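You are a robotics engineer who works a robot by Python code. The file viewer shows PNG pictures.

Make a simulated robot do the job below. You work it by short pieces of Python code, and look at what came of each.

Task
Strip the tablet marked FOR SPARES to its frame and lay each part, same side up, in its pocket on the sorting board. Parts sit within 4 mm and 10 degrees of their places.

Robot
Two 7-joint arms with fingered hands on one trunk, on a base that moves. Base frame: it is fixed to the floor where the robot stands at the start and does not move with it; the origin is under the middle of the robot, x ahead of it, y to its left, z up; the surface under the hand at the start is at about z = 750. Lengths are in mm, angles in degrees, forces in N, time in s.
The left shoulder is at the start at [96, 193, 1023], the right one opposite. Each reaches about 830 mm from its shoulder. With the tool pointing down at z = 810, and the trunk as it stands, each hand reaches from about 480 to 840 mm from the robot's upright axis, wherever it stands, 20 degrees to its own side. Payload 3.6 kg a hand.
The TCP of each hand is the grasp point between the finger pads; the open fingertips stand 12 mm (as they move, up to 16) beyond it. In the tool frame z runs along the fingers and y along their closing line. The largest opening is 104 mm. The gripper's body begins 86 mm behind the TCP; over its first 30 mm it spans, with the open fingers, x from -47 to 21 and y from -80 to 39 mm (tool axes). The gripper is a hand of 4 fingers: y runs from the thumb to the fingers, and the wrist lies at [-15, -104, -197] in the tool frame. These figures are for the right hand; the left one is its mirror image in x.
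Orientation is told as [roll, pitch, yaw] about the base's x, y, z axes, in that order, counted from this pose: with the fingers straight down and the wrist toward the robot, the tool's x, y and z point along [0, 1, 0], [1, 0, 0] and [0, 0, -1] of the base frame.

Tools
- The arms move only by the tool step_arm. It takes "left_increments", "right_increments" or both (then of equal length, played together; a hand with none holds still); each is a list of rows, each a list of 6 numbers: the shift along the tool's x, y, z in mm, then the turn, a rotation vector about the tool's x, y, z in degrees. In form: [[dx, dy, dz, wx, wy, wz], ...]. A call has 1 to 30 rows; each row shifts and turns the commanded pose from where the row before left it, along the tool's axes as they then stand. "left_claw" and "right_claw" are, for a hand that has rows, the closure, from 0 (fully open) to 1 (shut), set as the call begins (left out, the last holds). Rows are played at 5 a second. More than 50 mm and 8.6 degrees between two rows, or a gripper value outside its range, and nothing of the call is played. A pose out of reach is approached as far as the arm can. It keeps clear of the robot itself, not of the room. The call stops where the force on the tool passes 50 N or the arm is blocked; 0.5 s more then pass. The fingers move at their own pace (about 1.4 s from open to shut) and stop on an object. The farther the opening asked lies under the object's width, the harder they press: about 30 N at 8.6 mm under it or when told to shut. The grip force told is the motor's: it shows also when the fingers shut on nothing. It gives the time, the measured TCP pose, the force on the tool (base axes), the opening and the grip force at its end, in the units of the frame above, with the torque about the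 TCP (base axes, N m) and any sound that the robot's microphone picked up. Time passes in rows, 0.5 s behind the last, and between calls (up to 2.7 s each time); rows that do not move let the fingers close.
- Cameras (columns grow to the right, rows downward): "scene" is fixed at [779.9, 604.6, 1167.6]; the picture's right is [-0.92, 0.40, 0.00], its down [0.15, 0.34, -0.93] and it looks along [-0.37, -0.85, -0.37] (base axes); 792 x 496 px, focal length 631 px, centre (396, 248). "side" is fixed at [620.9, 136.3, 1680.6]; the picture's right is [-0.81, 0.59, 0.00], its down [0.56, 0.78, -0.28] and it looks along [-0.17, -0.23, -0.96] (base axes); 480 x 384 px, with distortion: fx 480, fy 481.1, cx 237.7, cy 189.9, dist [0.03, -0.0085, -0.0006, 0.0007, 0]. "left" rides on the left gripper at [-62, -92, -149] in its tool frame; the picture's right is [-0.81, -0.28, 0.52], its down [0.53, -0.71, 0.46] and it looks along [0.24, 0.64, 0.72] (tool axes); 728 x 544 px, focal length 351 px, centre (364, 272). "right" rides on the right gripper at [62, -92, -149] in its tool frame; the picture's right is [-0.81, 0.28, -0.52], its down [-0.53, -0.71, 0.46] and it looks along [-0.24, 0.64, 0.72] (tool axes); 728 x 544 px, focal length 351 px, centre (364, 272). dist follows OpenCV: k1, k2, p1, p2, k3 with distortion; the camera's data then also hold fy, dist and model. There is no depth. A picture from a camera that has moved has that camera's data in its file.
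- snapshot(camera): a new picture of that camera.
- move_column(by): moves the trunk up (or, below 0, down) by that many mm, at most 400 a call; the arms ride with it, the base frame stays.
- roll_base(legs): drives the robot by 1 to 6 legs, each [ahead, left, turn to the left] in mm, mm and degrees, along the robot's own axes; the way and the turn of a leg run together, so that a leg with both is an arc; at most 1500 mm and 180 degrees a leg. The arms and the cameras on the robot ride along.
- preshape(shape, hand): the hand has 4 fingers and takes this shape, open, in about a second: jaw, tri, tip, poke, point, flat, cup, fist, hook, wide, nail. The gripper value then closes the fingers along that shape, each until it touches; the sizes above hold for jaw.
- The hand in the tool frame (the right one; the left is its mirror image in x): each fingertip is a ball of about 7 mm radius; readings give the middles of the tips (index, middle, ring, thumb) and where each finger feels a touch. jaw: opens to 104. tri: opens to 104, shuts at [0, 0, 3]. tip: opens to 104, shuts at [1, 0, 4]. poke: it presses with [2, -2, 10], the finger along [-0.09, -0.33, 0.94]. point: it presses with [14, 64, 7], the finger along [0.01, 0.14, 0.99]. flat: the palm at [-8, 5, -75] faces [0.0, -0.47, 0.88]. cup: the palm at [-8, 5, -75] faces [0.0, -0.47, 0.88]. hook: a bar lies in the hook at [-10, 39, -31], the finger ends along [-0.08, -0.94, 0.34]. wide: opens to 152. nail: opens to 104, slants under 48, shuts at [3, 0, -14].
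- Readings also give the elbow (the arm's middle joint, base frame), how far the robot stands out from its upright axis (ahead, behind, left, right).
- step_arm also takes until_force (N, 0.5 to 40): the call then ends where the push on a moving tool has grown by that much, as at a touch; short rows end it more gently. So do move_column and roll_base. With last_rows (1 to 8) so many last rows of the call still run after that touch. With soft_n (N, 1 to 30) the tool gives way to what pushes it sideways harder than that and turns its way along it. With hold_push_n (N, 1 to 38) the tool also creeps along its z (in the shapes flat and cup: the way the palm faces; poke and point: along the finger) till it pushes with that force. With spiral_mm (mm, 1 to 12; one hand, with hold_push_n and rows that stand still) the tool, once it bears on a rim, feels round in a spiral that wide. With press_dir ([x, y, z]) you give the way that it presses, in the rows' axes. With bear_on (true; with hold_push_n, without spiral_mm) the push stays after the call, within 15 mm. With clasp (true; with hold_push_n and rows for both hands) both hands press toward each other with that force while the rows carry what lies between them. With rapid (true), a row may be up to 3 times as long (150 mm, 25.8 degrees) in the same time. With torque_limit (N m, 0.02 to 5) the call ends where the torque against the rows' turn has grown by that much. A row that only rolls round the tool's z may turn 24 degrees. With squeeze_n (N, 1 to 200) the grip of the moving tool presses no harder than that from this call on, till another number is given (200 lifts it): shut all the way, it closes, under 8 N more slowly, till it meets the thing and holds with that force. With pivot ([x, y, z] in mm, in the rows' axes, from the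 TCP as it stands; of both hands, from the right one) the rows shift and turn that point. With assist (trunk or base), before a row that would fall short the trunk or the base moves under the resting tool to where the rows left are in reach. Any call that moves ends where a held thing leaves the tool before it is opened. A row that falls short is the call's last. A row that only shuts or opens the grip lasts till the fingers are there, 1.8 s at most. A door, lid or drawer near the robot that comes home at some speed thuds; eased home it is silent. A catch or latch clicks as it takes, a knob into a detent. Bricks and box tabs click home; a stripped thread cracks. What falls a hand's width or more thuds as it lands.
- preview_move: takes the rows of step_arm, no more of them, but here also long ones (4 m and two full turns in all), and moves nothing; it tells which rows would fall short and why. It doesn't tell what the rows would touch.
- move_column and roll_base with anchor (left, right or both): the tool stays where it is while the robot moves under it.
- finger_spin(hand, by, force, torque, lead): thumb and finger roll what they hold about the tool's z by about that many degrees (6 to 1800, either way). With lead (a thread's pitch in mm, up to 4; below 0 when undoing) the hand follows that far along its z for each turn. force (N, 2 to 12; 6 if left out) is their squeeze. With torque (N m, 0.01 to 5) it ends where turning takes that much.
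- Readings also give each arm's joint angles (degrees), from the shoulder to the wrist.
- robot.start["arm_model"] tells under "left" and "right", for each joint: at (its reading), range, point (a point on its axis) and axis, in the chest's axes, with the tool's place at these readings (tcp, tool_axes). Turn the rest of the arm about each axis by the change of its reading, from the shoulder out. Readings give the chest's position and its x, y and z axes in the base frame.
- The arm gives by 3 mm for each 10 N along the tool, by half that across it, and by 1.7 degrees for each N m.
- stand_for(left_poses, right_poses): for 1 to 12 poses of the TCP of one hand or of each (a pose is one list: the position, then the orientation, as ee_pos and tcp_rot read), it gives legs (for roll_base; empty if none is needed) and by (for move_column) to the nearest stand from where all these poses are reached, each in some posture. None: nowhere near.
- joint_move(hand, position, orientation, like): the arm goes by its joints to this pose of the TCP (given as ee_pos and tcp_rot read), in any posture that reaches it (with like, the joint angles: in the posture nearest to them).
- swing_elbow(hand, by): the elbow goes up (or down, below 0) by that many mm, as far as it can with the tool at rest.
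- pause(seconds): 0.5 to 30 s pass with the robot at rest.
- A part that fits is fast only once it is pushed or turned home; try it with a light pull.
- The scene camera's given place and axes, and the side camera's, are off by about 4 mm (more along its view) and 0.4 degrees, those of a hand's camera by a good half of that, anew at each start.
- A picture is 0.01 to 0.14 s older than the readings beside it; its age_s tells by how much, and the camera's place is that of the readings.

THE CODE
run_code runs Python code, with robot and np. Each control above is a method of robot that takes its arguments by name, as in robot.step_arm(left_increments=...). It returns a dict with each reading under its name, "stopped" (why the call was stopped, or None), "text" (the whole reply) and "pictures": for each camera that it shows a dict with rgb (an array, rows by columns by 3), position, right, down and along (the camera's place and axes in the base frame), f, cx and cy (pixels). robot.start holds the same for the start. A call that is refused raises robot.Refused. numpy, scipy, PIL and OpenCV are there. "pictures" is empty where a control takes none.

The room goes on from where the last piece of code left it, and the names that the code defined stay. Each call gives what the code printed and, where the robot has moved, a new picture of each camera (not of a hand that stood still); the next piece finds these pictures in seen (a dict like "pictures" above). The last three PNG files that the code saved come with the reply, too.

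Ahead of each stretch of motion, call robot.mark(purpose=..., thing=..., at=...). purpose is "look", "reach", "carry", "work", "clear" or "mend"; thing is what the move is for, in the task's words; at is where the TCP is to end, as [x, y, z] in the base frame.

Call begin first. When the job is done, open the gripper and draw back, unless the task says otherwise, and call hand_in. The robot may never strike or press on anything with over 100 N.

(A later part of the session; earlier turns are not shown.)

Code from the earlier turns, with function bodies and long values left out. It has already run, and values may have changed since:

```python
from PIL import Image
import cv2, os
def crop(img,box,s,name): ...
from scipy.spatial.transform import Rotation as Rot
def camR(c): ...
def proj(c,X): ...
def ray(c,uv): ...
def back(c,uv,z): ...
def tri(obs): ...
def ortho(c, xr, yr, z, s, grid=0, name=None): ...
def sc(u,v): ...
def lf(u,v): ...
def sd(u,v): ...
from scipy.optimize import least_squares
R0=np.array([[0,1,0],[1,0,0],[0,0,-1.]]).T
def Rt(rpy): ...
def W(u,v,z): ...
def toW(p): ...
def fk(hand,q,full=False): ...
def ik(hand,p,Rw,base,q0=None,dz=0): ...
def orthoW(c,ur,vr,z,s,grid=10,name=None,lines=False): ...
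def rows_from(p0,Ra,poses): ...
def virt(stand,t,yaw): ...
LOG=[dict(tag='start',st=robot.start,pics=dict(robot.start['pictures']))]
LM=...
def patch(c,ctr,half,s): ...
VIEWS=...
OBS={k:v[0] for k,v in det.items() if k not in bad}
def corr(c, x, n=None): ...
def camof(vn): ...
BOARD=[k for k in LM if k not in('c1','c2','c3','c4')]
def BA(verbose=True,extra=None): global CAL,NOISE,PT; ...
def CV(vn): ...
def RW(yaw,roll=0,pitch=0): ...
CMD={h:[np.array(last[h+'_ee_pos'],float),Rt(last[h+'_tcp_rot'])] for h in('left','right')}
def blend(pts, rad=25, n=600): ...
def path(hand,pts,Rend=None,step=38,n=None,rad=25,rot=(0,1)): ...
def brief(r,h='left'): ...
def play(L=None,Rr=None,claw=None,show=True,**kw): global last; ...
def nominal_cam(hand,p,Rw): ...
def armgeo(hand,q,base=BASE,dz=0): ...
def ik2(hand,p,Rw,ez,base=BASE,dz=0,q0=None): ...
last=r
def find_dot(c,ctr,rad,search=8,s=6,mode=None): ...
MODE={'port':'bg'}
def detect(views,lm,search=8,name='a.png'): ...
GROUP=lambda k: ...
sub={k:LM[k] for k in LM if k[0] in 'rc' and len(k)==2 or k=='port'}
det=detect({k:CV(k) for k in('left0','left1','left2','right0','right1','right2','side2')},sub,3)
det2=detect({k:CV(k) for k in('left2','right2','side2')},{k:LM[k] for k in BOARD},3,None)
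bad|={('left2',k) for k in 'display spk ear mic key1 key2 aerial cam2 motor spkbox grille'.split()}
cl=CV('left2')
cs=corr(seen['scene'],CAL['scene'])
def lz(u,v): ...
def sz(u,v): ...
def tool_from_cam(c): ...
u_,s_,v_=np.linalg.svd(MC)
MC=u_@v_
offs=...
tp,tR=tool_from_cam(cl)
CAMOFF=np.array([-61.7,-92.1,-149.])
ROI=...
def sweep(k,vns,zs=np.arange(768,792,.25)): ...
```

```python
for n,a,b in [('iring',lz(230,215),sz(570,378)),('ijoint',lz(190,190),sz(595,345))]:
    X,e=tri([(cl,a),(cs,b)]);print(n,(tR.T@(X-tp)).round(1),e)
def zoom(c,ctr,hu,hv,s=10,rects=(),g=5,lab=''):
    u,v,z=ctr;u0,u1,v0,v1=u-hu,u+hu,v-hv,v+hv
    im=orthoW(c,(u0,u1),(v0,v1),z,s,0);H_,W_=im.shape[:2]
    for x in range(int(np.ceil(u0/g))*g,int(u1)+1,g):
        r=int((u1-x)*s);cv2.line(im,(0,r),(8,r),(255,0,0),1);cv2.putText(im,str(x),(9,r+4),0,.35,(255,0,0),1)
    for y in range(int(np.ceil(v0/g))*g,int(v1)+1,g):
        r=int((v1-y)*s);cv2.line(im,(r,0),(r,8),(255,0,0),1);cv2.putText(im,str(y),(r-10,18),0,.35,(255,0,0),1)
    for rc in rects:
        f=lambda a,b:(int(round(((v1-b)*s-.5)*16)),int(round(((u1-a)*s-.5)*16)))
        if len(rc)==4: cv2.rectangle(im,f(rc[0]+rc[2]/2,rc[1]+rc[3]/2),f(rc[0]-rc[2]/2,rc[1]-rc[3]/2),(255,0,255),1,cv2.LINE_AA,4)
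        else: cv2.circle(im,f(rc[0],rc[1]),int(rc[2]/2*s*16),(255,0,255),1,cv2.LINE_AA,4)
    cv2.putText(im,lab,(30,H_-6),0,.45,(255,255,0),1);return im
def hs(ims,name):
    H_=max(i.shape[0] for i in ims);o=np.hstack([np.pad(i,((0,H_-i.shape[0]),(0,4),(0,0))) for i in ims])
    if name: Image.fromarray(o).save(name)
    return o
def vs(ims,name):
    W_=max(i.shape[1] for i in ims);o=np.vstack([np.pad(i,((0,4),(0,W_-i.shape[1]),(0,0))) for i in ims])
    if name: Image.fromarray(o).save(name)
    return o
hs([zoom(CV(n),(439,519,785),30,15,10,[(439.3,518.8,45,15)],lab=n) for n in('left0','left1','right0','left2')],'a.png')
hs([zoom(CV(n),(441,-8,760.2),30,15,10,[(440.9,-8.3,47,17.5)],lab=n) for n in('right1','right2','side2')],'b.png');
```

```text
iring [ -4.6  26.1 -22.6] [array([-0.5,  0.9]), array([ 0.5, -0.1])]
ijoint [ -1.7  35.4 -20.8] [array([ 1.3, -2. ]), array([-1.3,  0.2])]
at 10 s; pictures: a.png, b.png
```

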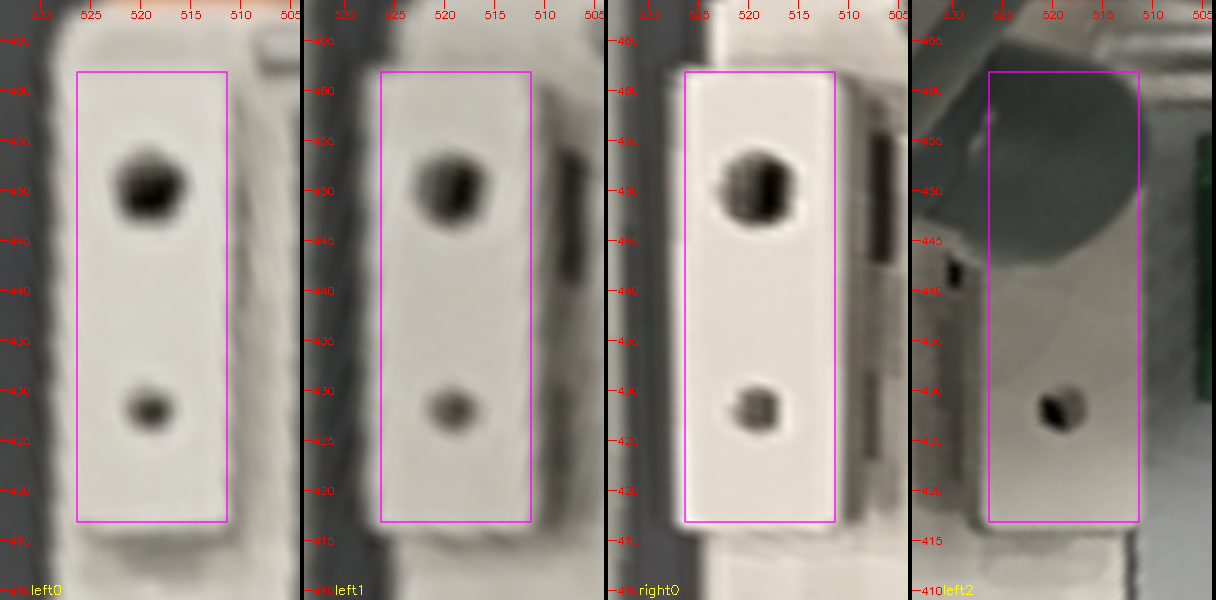

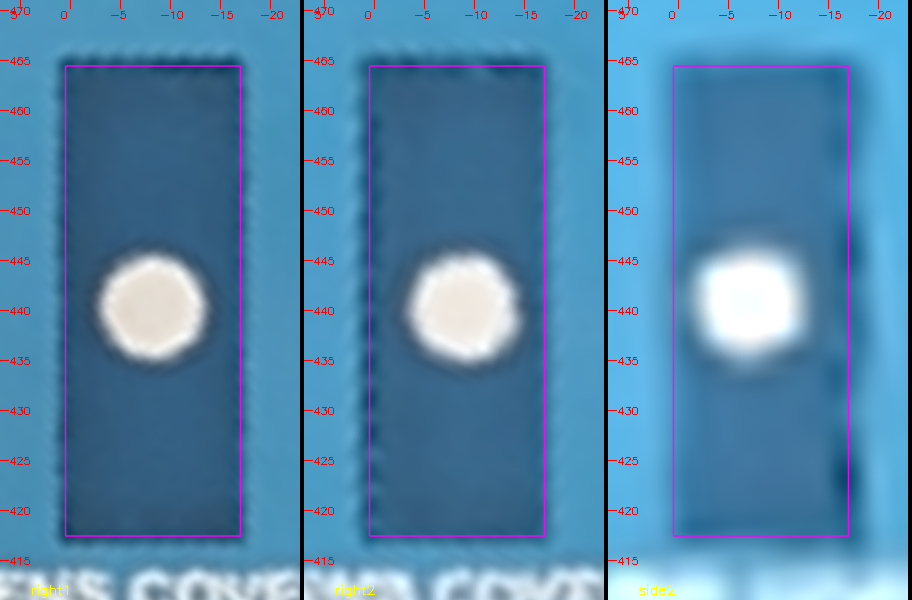

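```python
ROI['t1']=((425,267),5,18);ROI['t2']=((522,72),4,18);ROI['t3']=((412,38),4,16)
zs=np.arange(756,766,.1)
print(sweep('t1',['left1','right0'],zs),sweep('t1',['left1','right2'],zs),sweep('t2',['left1','right1'],zs),sweep('t3',['right1','side2'],zs),sweep('t1',['left2','right0'],zs))
ZB=760.2
def visible(c,ctr,hu,hv,m=3):
    X=np.array([W(ctr[0]+a*hu,ctr[1]+b*hv,ctr[2]) for a in(-1,1) for b in(-1,1)])
    if ((X-c['position'])@c['along']).min()<20: return False
    uv=proj(c,X);Hh,Ww=c['rgb'].shape[:2]
    return uv.min()>m and uv[:,0].max()<Ww-m and uv[:,1].max()<Hh-m
ref=np.zeros((0,));im=orthoW(CV('right2'),(295,595),(-35,300),ZB,3.6,20,'a.png',True)
```

```text
(np.float64(761.1000000000012), 0.99) (np.float64(761.1000000000012), 0.97) (np.float64(760.8000000000011), 0.97) (np.float64(760.600000000001), 0.87) (np.float64(760.9000000000011), 0.92)
at 10 s; pictures: a.png
```

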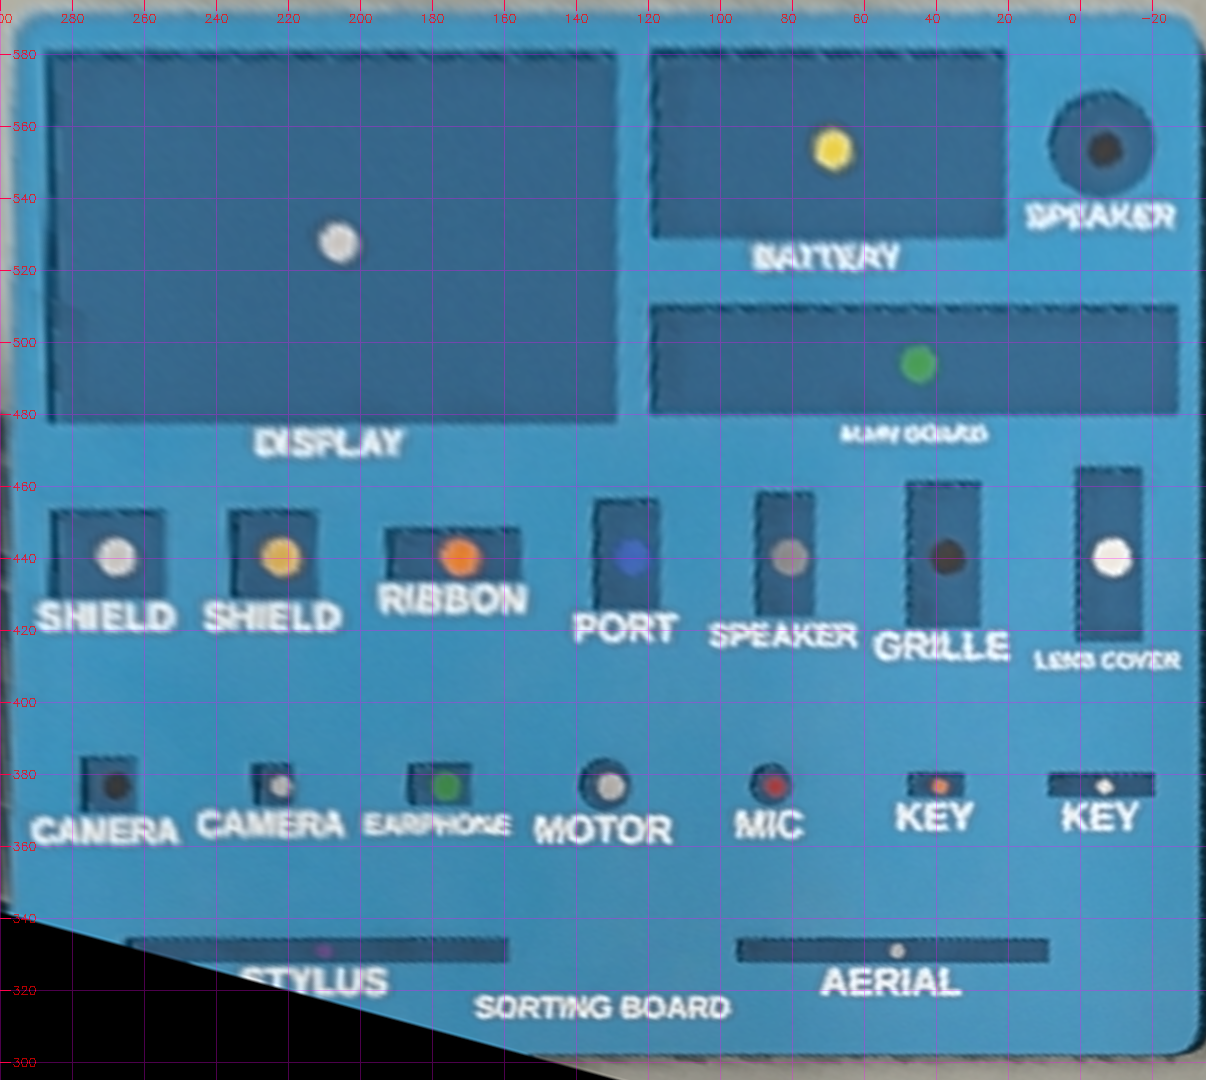

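```python
ZB=760.9;PS=4
PATCH=[]
def addpatch(ctr,hu,hv,vns):
    ok=[n for n in vns if visible(CV(n),ctr,hu,hv)]
    if not ok: return
    n=min(ok,key=lambda n:np.linalg.norm(CV(n)['position']-W(*ctr)))
    t=orthoW(CV(n),(ctr[0]-hu,ctr[0]+hu),(ctr[1]-hv,ctr[1]+hv),ctr[2],PS,0)[...,0].astype(np.float32)
    PATCH.append((ctr,hu,hv,t,n))
for u,v,hv,dv in [(472,208,11,11),(523,70,11,11),(474.5,46,11,11),(534.5,-6,11,11),(423.5,269,11,10),(423.5,223,11,10),(428.5,173,11,11),(420.5,125.5,16,0),(418.5,82,11,11),(415.5,38,11,10),(411.5,-8,11,11),
                  (364,269,11,10),(365.5,223,11,10),(365.5,178,11,10),(364.5,131.5,11,10),(365.5,85.6,12,0),(368,40,12,0),(368,-6,12,0),(322,211,11,11),(322,52,11,10),(315,131,12,22)]:
    for d in {-dv,dv}: addpatch((u,v+d,ZB),5,hv,['left1','right0','right1','right2'])
for v in range(372,495,20): addpatch((330,v,771.4),10,10,['left0'])
for k in('c1','c2','c3','c4'): addpatch(tuple(PT[k]),4,8,['left2','left0'] if k=='c1' else ['left0','right0'])
print(len(PATCH))
def locate(c_raw,hand='left',search=3,thr=.8,verbose=True):
    c=corr(c_raw,CAL[hand]);obs=[]
    for ctr,hu,hv,t,n in PATCH:
        if not visible(c,ctr,hu,hv): continue
        dv=W(*ctr)-c['position'];dist=np.linalg.norm(dv)
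        if dist>520 or -dv[2]/dist<.42: continue
        im=orthoW(c,(ctr[0]-hu-search,ctr[0]+hu+search),(ctr[1]-hv-search,ctr[1]+hv+search),ctr[2],PS,0)[...,0].astype(np.float32)
        m=cv2.matchTemplate(cv2.GaussianBlur(im,(0,0),2),cv2.GaussianBlur(t,(0,0),1.2),cv2.TM_CCOEFF_NORMED);i,j=np.unravel_index(m.argmax(),m.shape)
        if m[i,j]<thr or min(i,j)==0 or i==m.shape[0]-1 or j==m.shape[1]-1: continue
        di=.5*(m[i-1,j]-m[i+1,j])/(m[i-1,j]-2*m[i,j]+m[i+1,j]);dj=.5*(m[i,j-1]-m[i,j+1])/(m[i,j-1]-2*m[i,j]+m[i,j+1])
        obs.append((W(*ctr),proj(c,W(ctr[0]+search-(i+di)/PS,ctr[1]+search-(j+dj)/PS,ctr[2]))))
    n=np.zeros(6);rms=0
    if obs:
        X=np.array([o[0] for o in obs]);uv=np.array([o[1] for o in obs])
        f=lambda n:np.r_[(proj(corr(c_raw,CAL[hand],n),X)-uv).ravel()/.25,n/np.array([.8,.8,.8,.06,.06,.06])]
        r=least_squares(f,n,loss='soft_l1',f_scale=1.5);n=r.x;rms=np.sqrt((r.fun[:-6]**2).mean())*.25
    c=corr(c_raw,CAL[hand],n)
    if verbose: print('locate:',len(obs),'patches rms',round(rms,2),'shift',toW(n[:3]).round(2),n[3:].round(2),end=' ')
    if hand=='left':
        p,Rw=tool_from_cam(c);c['tcp']=toW(p);c['R']=Rw
        if verbose: print('TCP',toW(p).round(2),'rpy',(Rot.from_matrix(Rw@R0.T).as_euler('xyz',degrees=True)+[0,0,41]).round(2),'cmd',toW(CMD['left'][0]).round(2))
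    return c
CAMOFF=np.array([-60.5,-92.2,-149.])
c=locate(seen['left']);print(NOISE['left2'])
for n in('left0','left1'): locate(VIEWS[n]);print(toW(NOISE[n][:3]))
def snap(cam='left'): return robot.snapshot(camera=cam)['pictures'][cam]
c2=snap();print(c2['position'],seen['left']['position']);locate(c2);
```

```text
48
locate: 16 patches rms 0.14 shift [-0.14 -0.06 -0.4 ] [ 0.04 -0.01  0.02] TCP [439.57 519.82 803.3 ] rpy [ 5.000e-02 -3.000e-02 -8.999e+01] cmd [438. 519. 805.]
[-0.26230129 -0.01055042 -0.11829471  0.0020962   0.01287578  0.02392202]
locate: 8 patches rms 0.02 shift [-0.01  0.3  -0.08] [-0.01  0.01  0.  ] TCP [ 287.75  504.87 1002.23] rpy [ 6.000e-02 -3.000e-02  4.098e+01] cmd [438. 519. 805.]
[-0.03319775  0.30911248 -0.15108576]
locate: 25 patches rms 0.05 shift [-0.49 -0.07  0.23] [ 0.01 -0.03 -0.01] TCP [ 431.53  291.01 1001.23] rpy [-0.03  0.04 -0.49] cmd [438. 519. 805.]
[-0.56201433 -0.16120127  0.2521935 ]
[687.7 213.3 952.6] [687.7 213.3 952.6]
locate: 17 patches rms 0.13 shift [-0.14 -0.07 -0.42] [ 0.04 -0.01  0.03] TCP [439.57 519.81 803.29] rpy [ 5.000e-02 -3.000e-02 -8.999e+01] cmd [438. 519. 805.]
at 10 s; pictures: none, as the robot has not moved
```

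```python
def sync(c):
    CMD['left']=[W(*c['tcp']),c['R'].copy()]
def clawfor(w): return float(np.clip(1-w/104.,0,1))
def down(dz,n):
    p,Rw=CMD['left'];return [(p+np.array([0,0,-dz*(i+1)/n]),Rw) for i in range(n)]
def resync_z(r): CMD['left'][0][2]=r['left_ee_pos'][2]
sync(c)
robot.mark(purpose='reach',thing='lens cover',at=[float(x) for x in W(441,519.1,774)])
r=play(path('left',[W(441,519.1,790),W(441,519.1,778)],RW(-90),n=4,rad=6),claw=clawfor(21))
r=play(down(4.9,7),until_force=2.0)
c=locate(snap())
crop(c['rgb'],(290,250,470,420),6,'a.png')
crop(snap('scene')['rgb'],(240,350,360,450),9,'b.png')
```

```text
t 10.8 tcpW [439.4 517.6 778.3] cmdW [441.  519.1 778. ] rot [0.1, 0.0, -131.0] F [ 0.3 -0.3 -0.3] w 20.4 grip 0.0 tips [-2.6, 17.8, -12.9] [-2.2, -18.6, -14.2] stop None
   > left joints allow a turn about the tool's z of: [20.0, -260.0]
t 13.0 tcpW [439.1 517.2 775.4] cmdW [441.  519.1 773.1] rot [0.1, 0.0, -130.9] F [ 0.1 -0.4  1.3] w 20.8 grip 0.0 tips [-1.8, 17.8, -13.7] [-2.2, -18.6, -14.2] stop stopped in row 7 (left hand): the force on the tool changed by as much as was asked; the commanded pose now lies on the row's line, as far along as the tool got
   > left_touch: [[-4.7, 21.5, -6.5], -, -, -]
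   > left joints allow a turn about the tool's z of: [20.0, -260.0]
   > stopped in row 7 (left hand): the force on the tool changed by as much as was asked; the commanded pose now lies on the row's line, as far along as the tool got
locate: 9 patches rms 0.18 shift [-0.22  0.21 -0.03] [ 0.01 -0.01 -0.01] TCP [438.42 518.48 775.37] rpy [ 1.800e-01 -7.000e-02 -8.992e+01] cmd [441.  519.1 773.1]
at 13 s; pictures: scene, left, side, a.png, b.png
```

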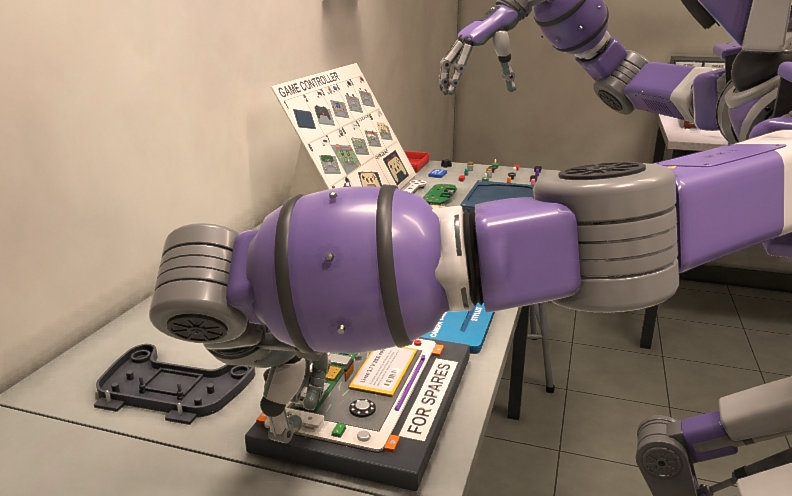

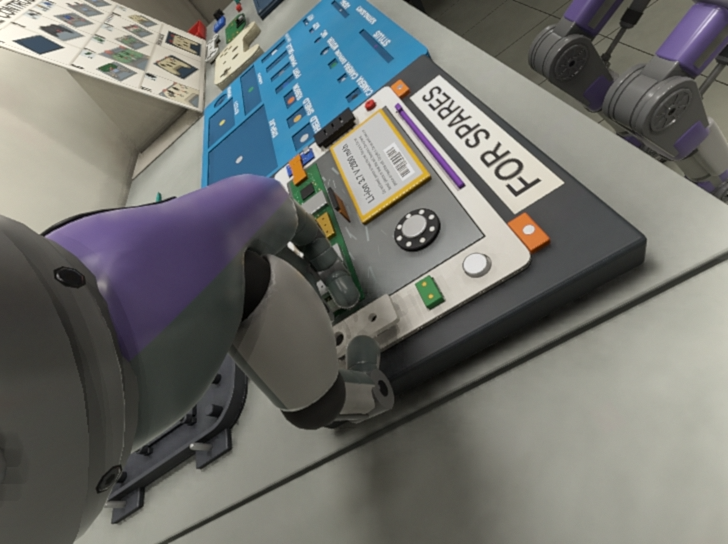

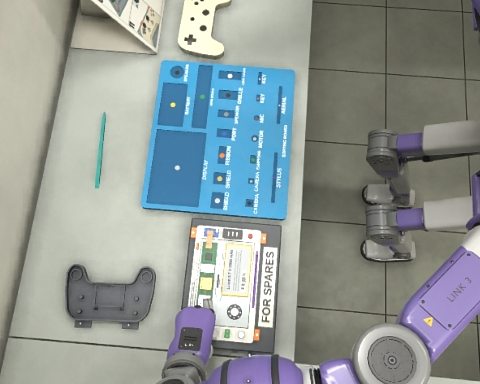

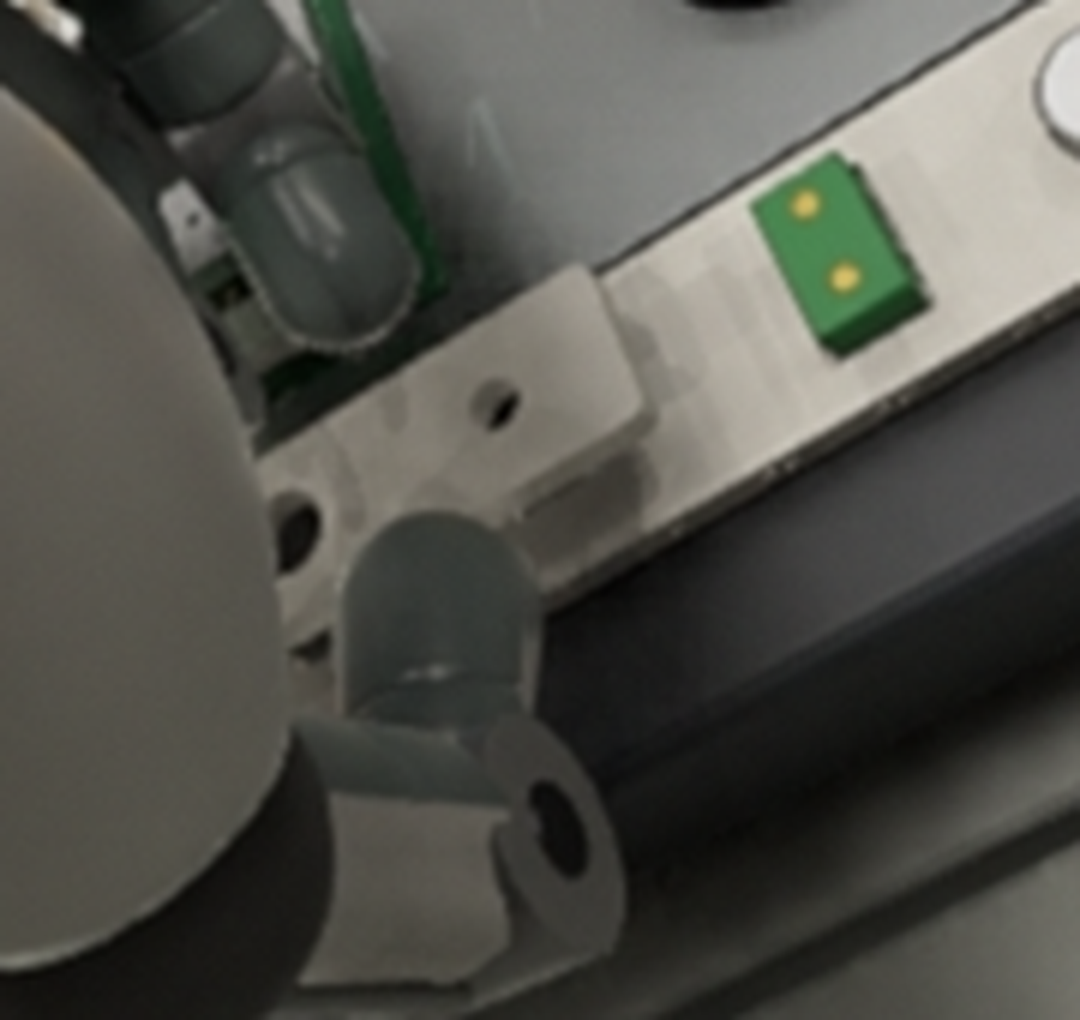

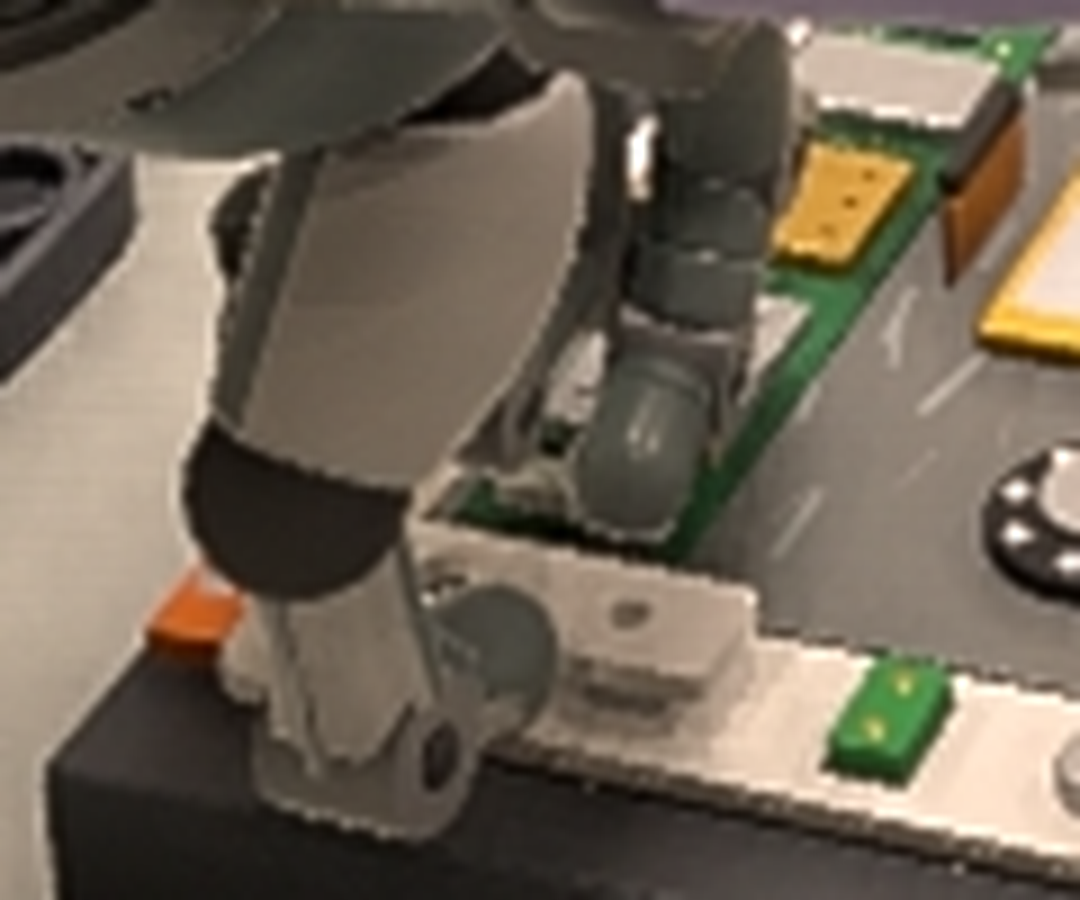

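```python
def still(n=1): return [(CMD['left'][0].copy(),CMD['left'][1].copy()) for i in range(n)]
CMD['left'][0][2]=c['tcp'][2]
robot.mark(purpose='work',thing='lens cover',at=[float(x) for x in W(*c['tcp'])])
r=play(still(2),claw=1.0,squeeze_n=5)
c=locate(snap());CG=c
crop(c['rgb'],(290,250,470,420),6,'a.png')
Image.fromarray(zoom(c,(439,519,785),30,20,12,[(439.1,519.1,46,16)])).save('b.png')
```

```text
t 14.6 tcpW [438.5 518.5 775.9] cmdW [441.  519.1 775.4] rot [0.1, 0.0, -130.9] F [0.  0.6 1.4] w 10.3 grip 5.1 tips [-2.7, 12.1, -13.1] [-1.7, -13.9, -15.3] stop None
   > left_mean force: [-0.28, -0.8, 1.13]
   > left_touch: [[0.0, 6.7, -8.2], -, -, [1.3, -9.0, -7.9]]
   > left joints allow a turn about the tool's z of: [20.0, -260.0]
locate: 11 patches rms 0.16 shift [ 0.36  1.83 -0.66] [ 0.04 -0.01  0.03] TCP [438.65 518.63 775.97] rpy [ 1.600e-01  3.000e-02 -8.994e+01] cmd [441.   519.1  775.37]
at 15 s; pictures: scene, left, side, a.png, b.png
```

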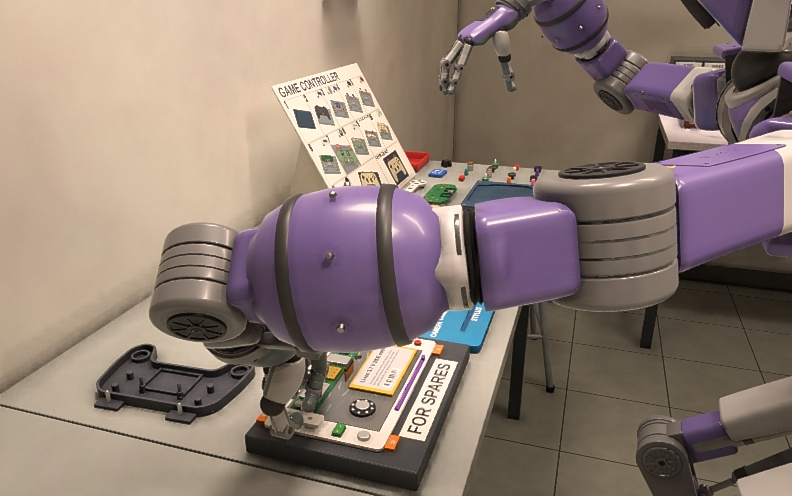

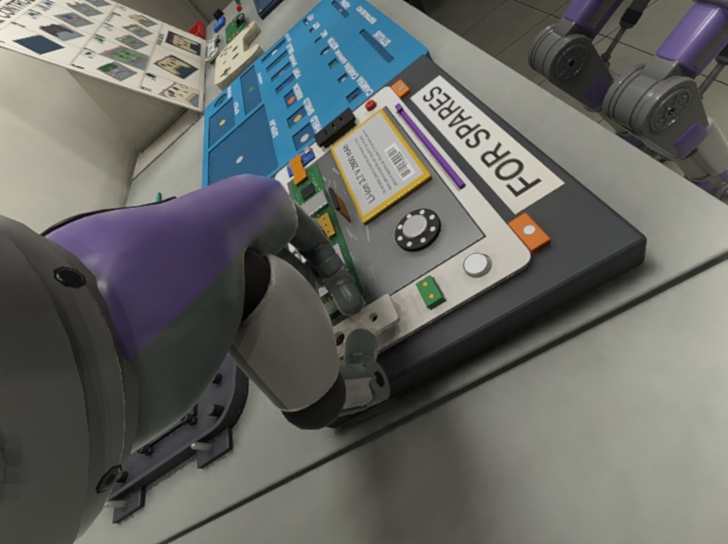

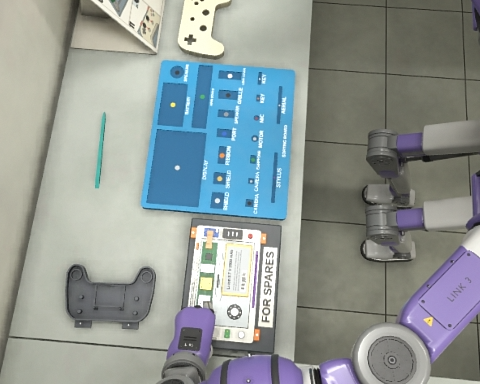

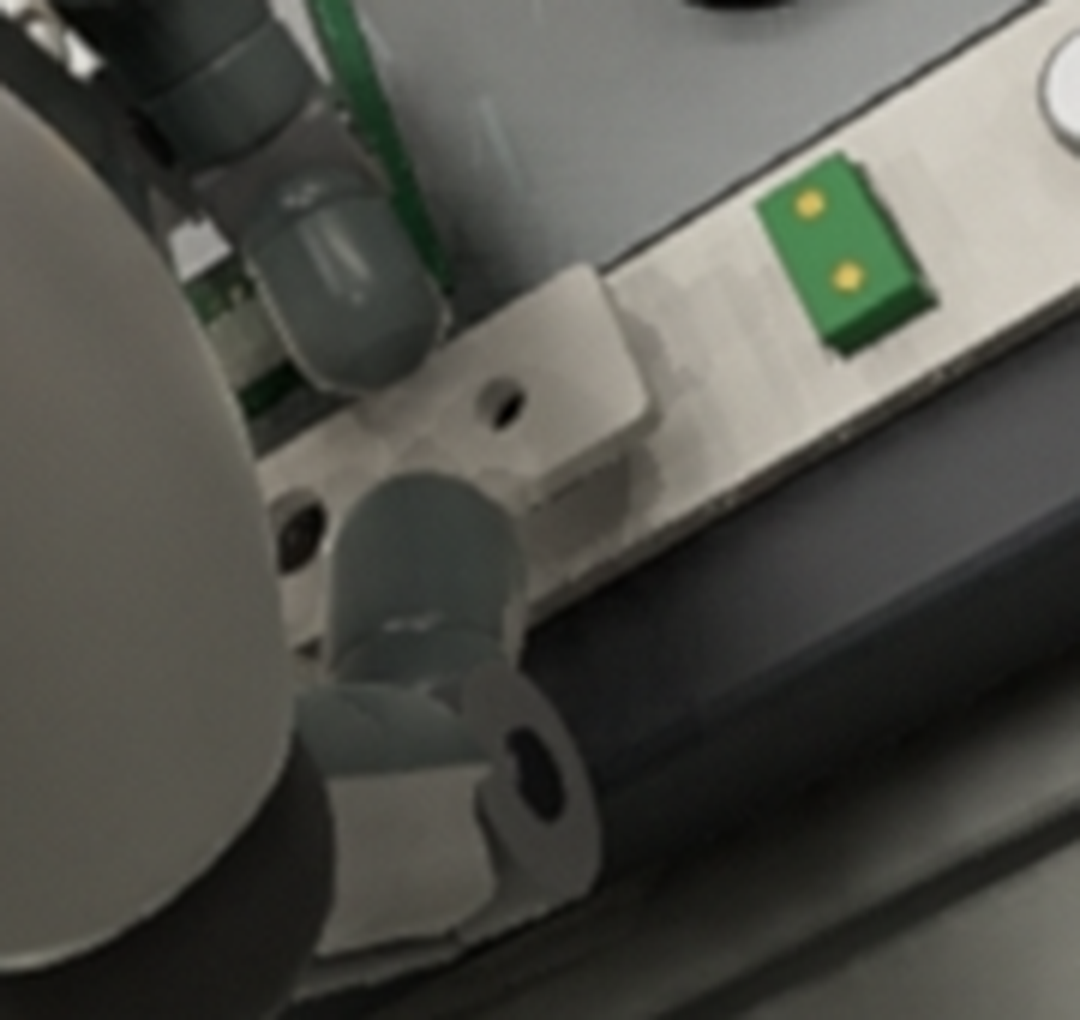

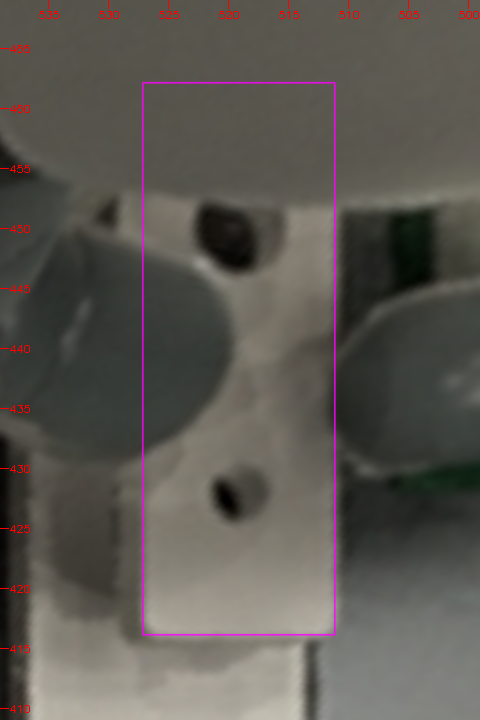

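```python
sync(c)
robot.mark(purpose='carry',thing='lens cover',at=[float(x) for x in W(438.6,518.6,800)])
p,Rw=CMD['left']
r=play([(p+[0,0,d],Rw) for d in (4,10,17,24)])
c=locate(snap())
crop(c['rgb'],(290,250,470,420),6,'a.png')
Image.fromarray(zoom(c,(439,519,785+c['tcp'][2]-CG['tcp'][2]),30,20,12,[(439.1+c['tcp'][0]-CG['tcp'][0],519.1+c['tcp'][1]-CG['tcp'][1],46,16)])).save('b.png')
```

```text
t 15.9 tcpW [439.6 518.1 799.8] cmdW [438.7 518.6 800. ] rot [0.1, 0.0, -131.0] F [-0.2 -0.2  0. ] w 9.7 grip 5.6 tips [-2.7, 12.1, -13.1] [-2.4, -15.6, -13.9] stop None
   > left_touch: [[1.5, 6.5, -7.1], -, -, [1.2, -9.4, -6.8]]
   > left joints allow a turn about the tool's z of: [20.0, -260.0]
   > heard: pop
locate: 17 patches rms 0.14 shift [ 1.    0.46 -0.19] [ 0.05 -0.02 -0.05] TCP [439.35 518.2  799.97] rpy [ 1.6e-01  1.0e-02 -9.0e+01] cmd [438.65 518.63 799.97]
at 16 s; pictures: scene, left, side, a.png, b.png
```

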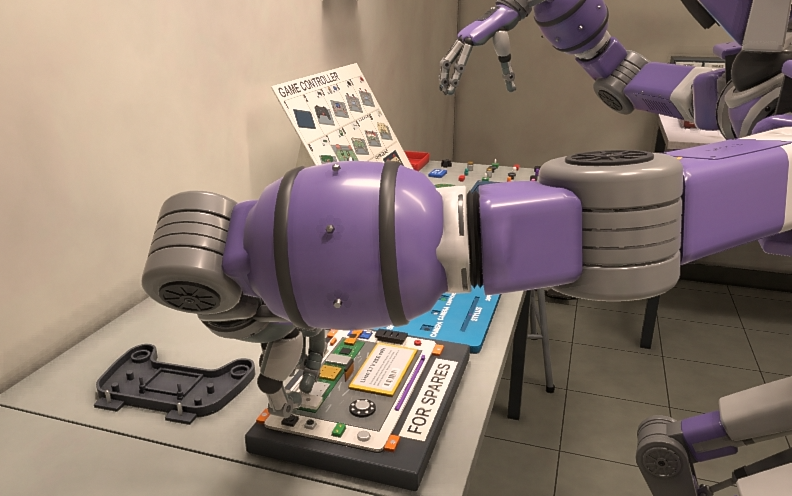

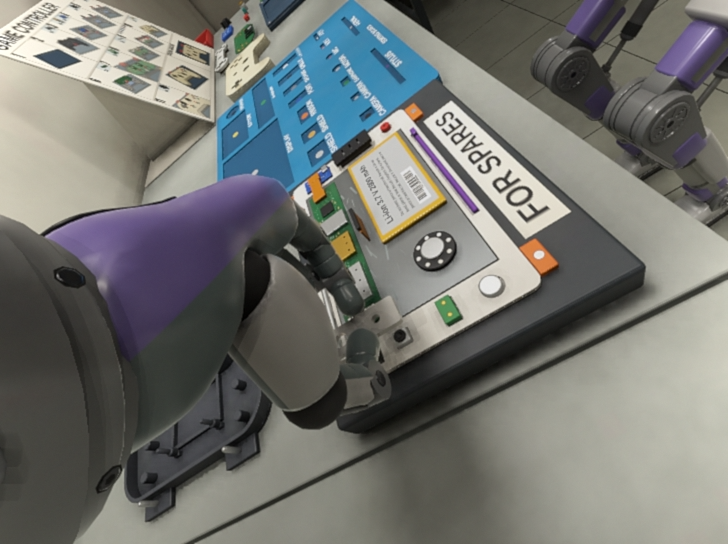

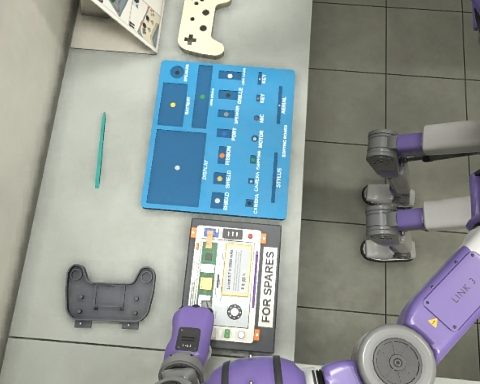

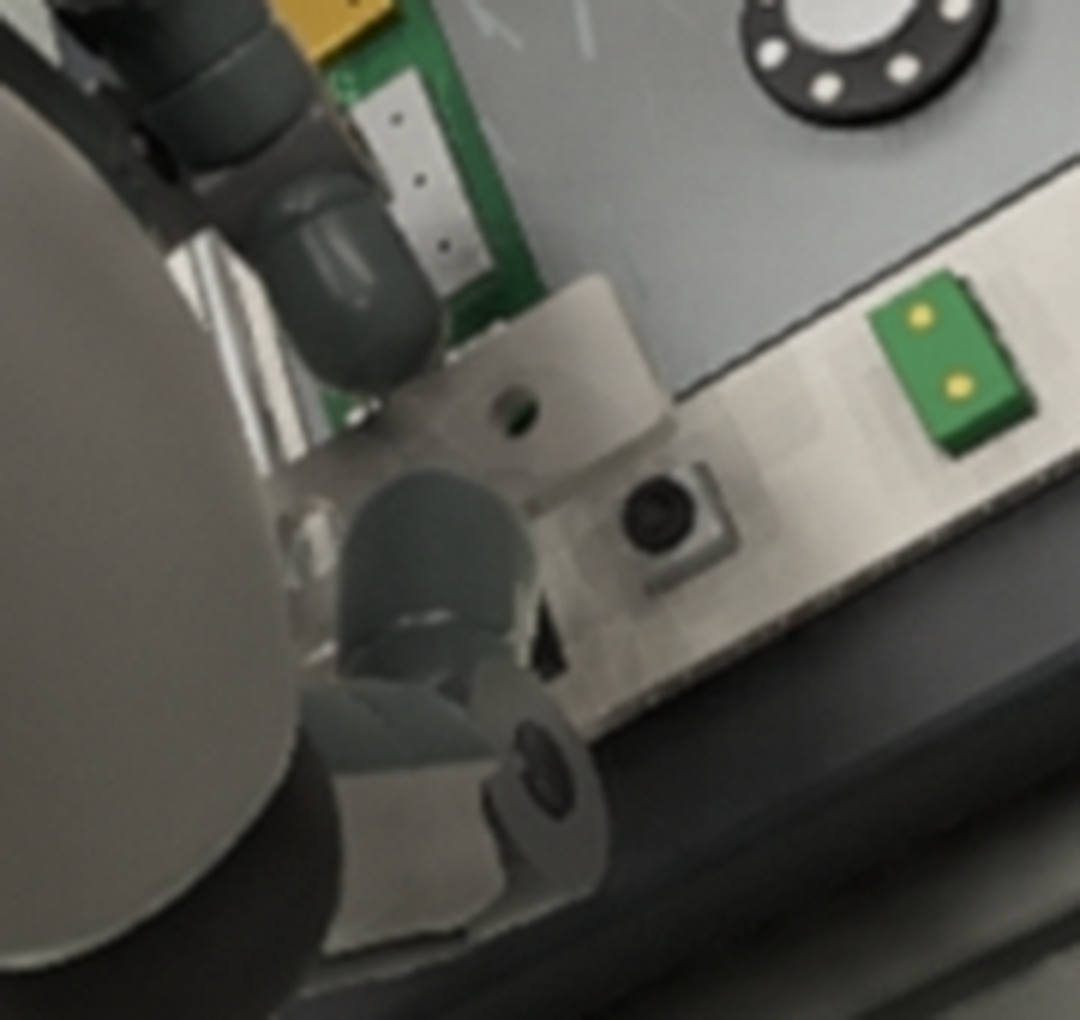

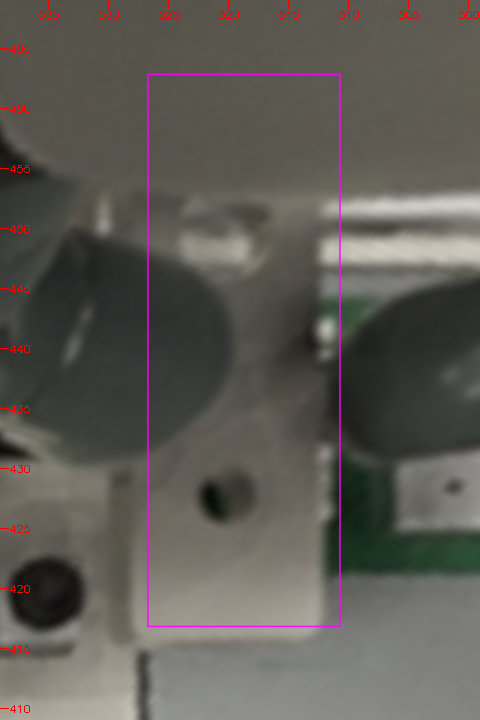

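```python
HIST=[]
def look(tag=''):
    c=locate(snap());HIST.append((tag,toW(CMD['left'][0]),c['tcp'],last['left_joint angles']));return c
off=np.array([-0.1,1.1]);pk=np.array([440.9,-8.3]);tg=pk-off
robot.mark(purpose='carry',thing='lens cover',at=[float(x) for x in W(*tg,760)])
r=play(path('left',[W(438.6,505,815),W(tg[0],tg[1]+25,800),W(*tg,775),W(*tg,767)],RW(-90),rad=40))
print(r['left_joint angles'],toW(r['left_elbow']))
c=look('hover lens')
crop(c['rgb'],(290,250,470,420),6,'a.png')
zt=c['tcp'][2]+785-775.97-1.3
hs([zoom(c,(441,-8,zt),30,20,12,[(*(c['tcp'][:2]+off),46,16)]),zoom(c,(441,-8,ZB),30,20,12,[(*pk,48.4,18.4)])],'b.png');
```

```text
t 19.8 tcpW [443.3 -10.5 767.6] cmdW [441.   -9.4 767. ] rot [-0.1, 0.2, -130.9] F [-0.6 -0.4 -0.2] w 9.6 grip 5.6 tips [-2.7, 12.1, -13.1] [-2.1, -15.6, -14.6] stop None
   > left_touch: [[1.4, 7.0, -6.9], -, -, [0.7, -8.5, -6.9]]
   > left joints allow a turn about the tool's z of: [40.0, -30.0]
[128.6, 10.7, -104.3, 70.9, 120.8, -47.2, -42.1] [ 290.17425545  324.06033616 1026.2       ]
locate: 13 patches rms 0.1 shift [ 2.18  0.31 -1.82] [-0.04 -0.04  0.01] TCP [442.62 -10.01 766.54] rpy [ -0.21   0.19 -89.98] cmd [441.   -9.4 767. ]
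at 20 s; pictures: scene, left, side, a.png, b.png
```

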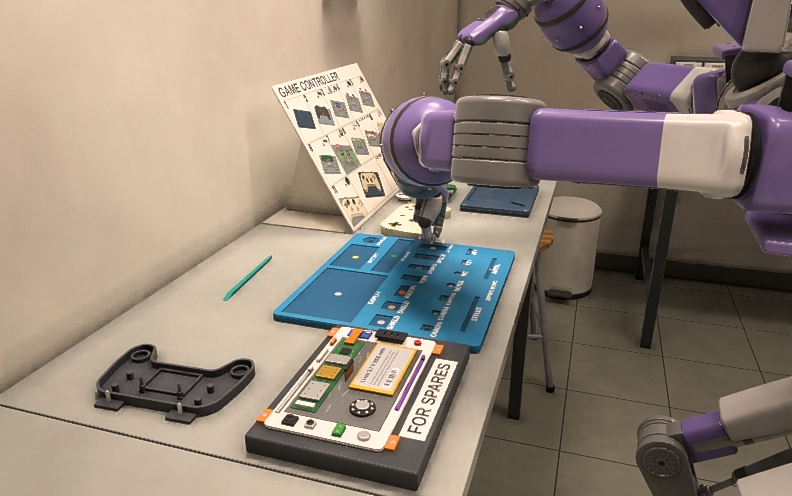

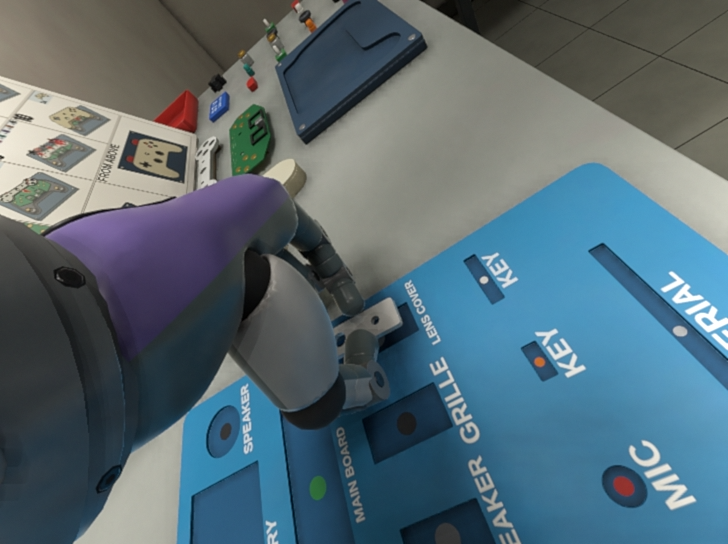

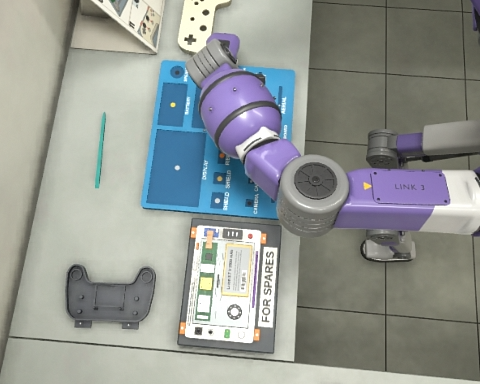

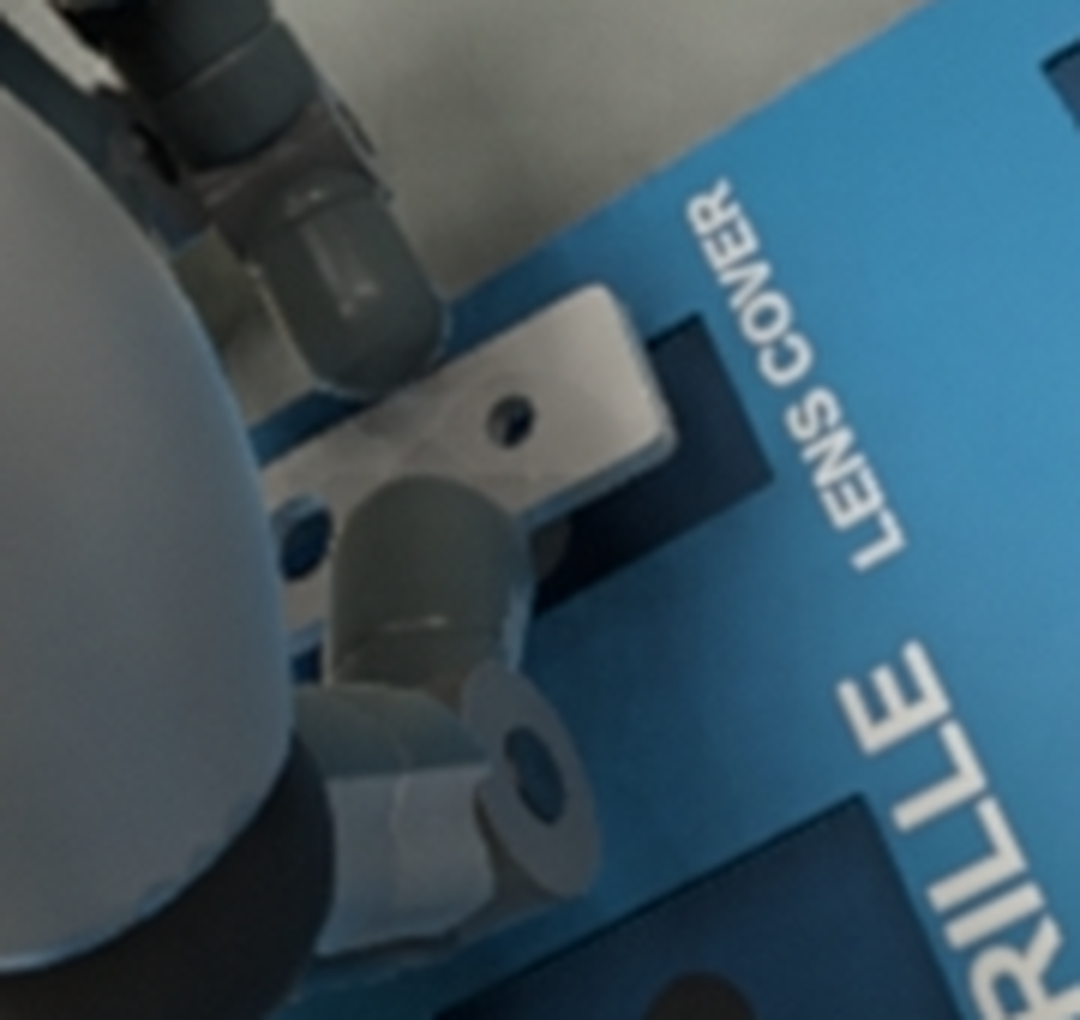

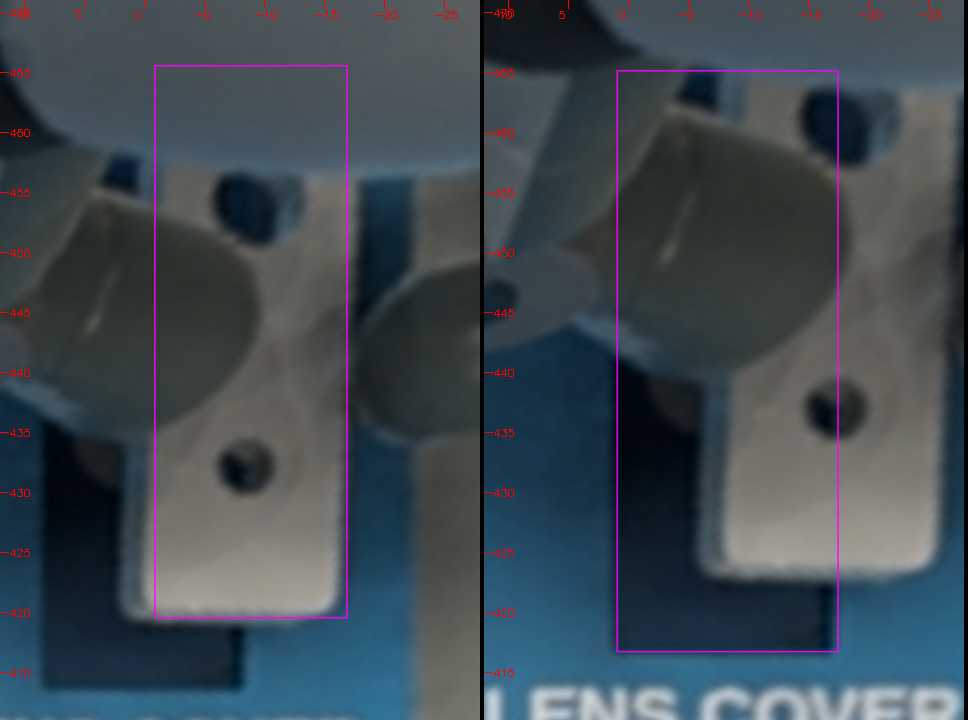

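```python
cr=locate(snap('right'),'right');print()
uv=proj(cr,W(441,-8,772));print(uv)
x,y=uv.astype(int);crop(cr['rgb'],(x-45,y-45,x+45,y+45),10,'a.png')
cs=corr(snap('scene'),CAL['scene']);x,y=proj(cs,W(441,-8,772)).astype(int);crop(cs['rgb'],(x-40,y-30,x+40,y+20),12,'b.png')
hs([zoom(cr,(441,-8,zt),30,20,12,[(*(c['tcp'][:2]+off),46,16)]),zoom(c,(441,-8,zt),30,20,12,[(*(c['tcp'][:2]+off),46,16)])],'c.png');
print(toW(cr['position']),toW(c['position']),zt)
```

```text
locate: 17 patches rms 0.08 shift [-0.05 -0.35 -0.82] [ 0.02 -0.03 -0.02] 
[212.35506821 279.44754923]
[ 289.16174616 -158.77918888 1163.65620334] [380.91201934  85.45235981 916.6694294 ] 774.2728644348526
at 20 s; pictures: a.png, b.png, c.png
```

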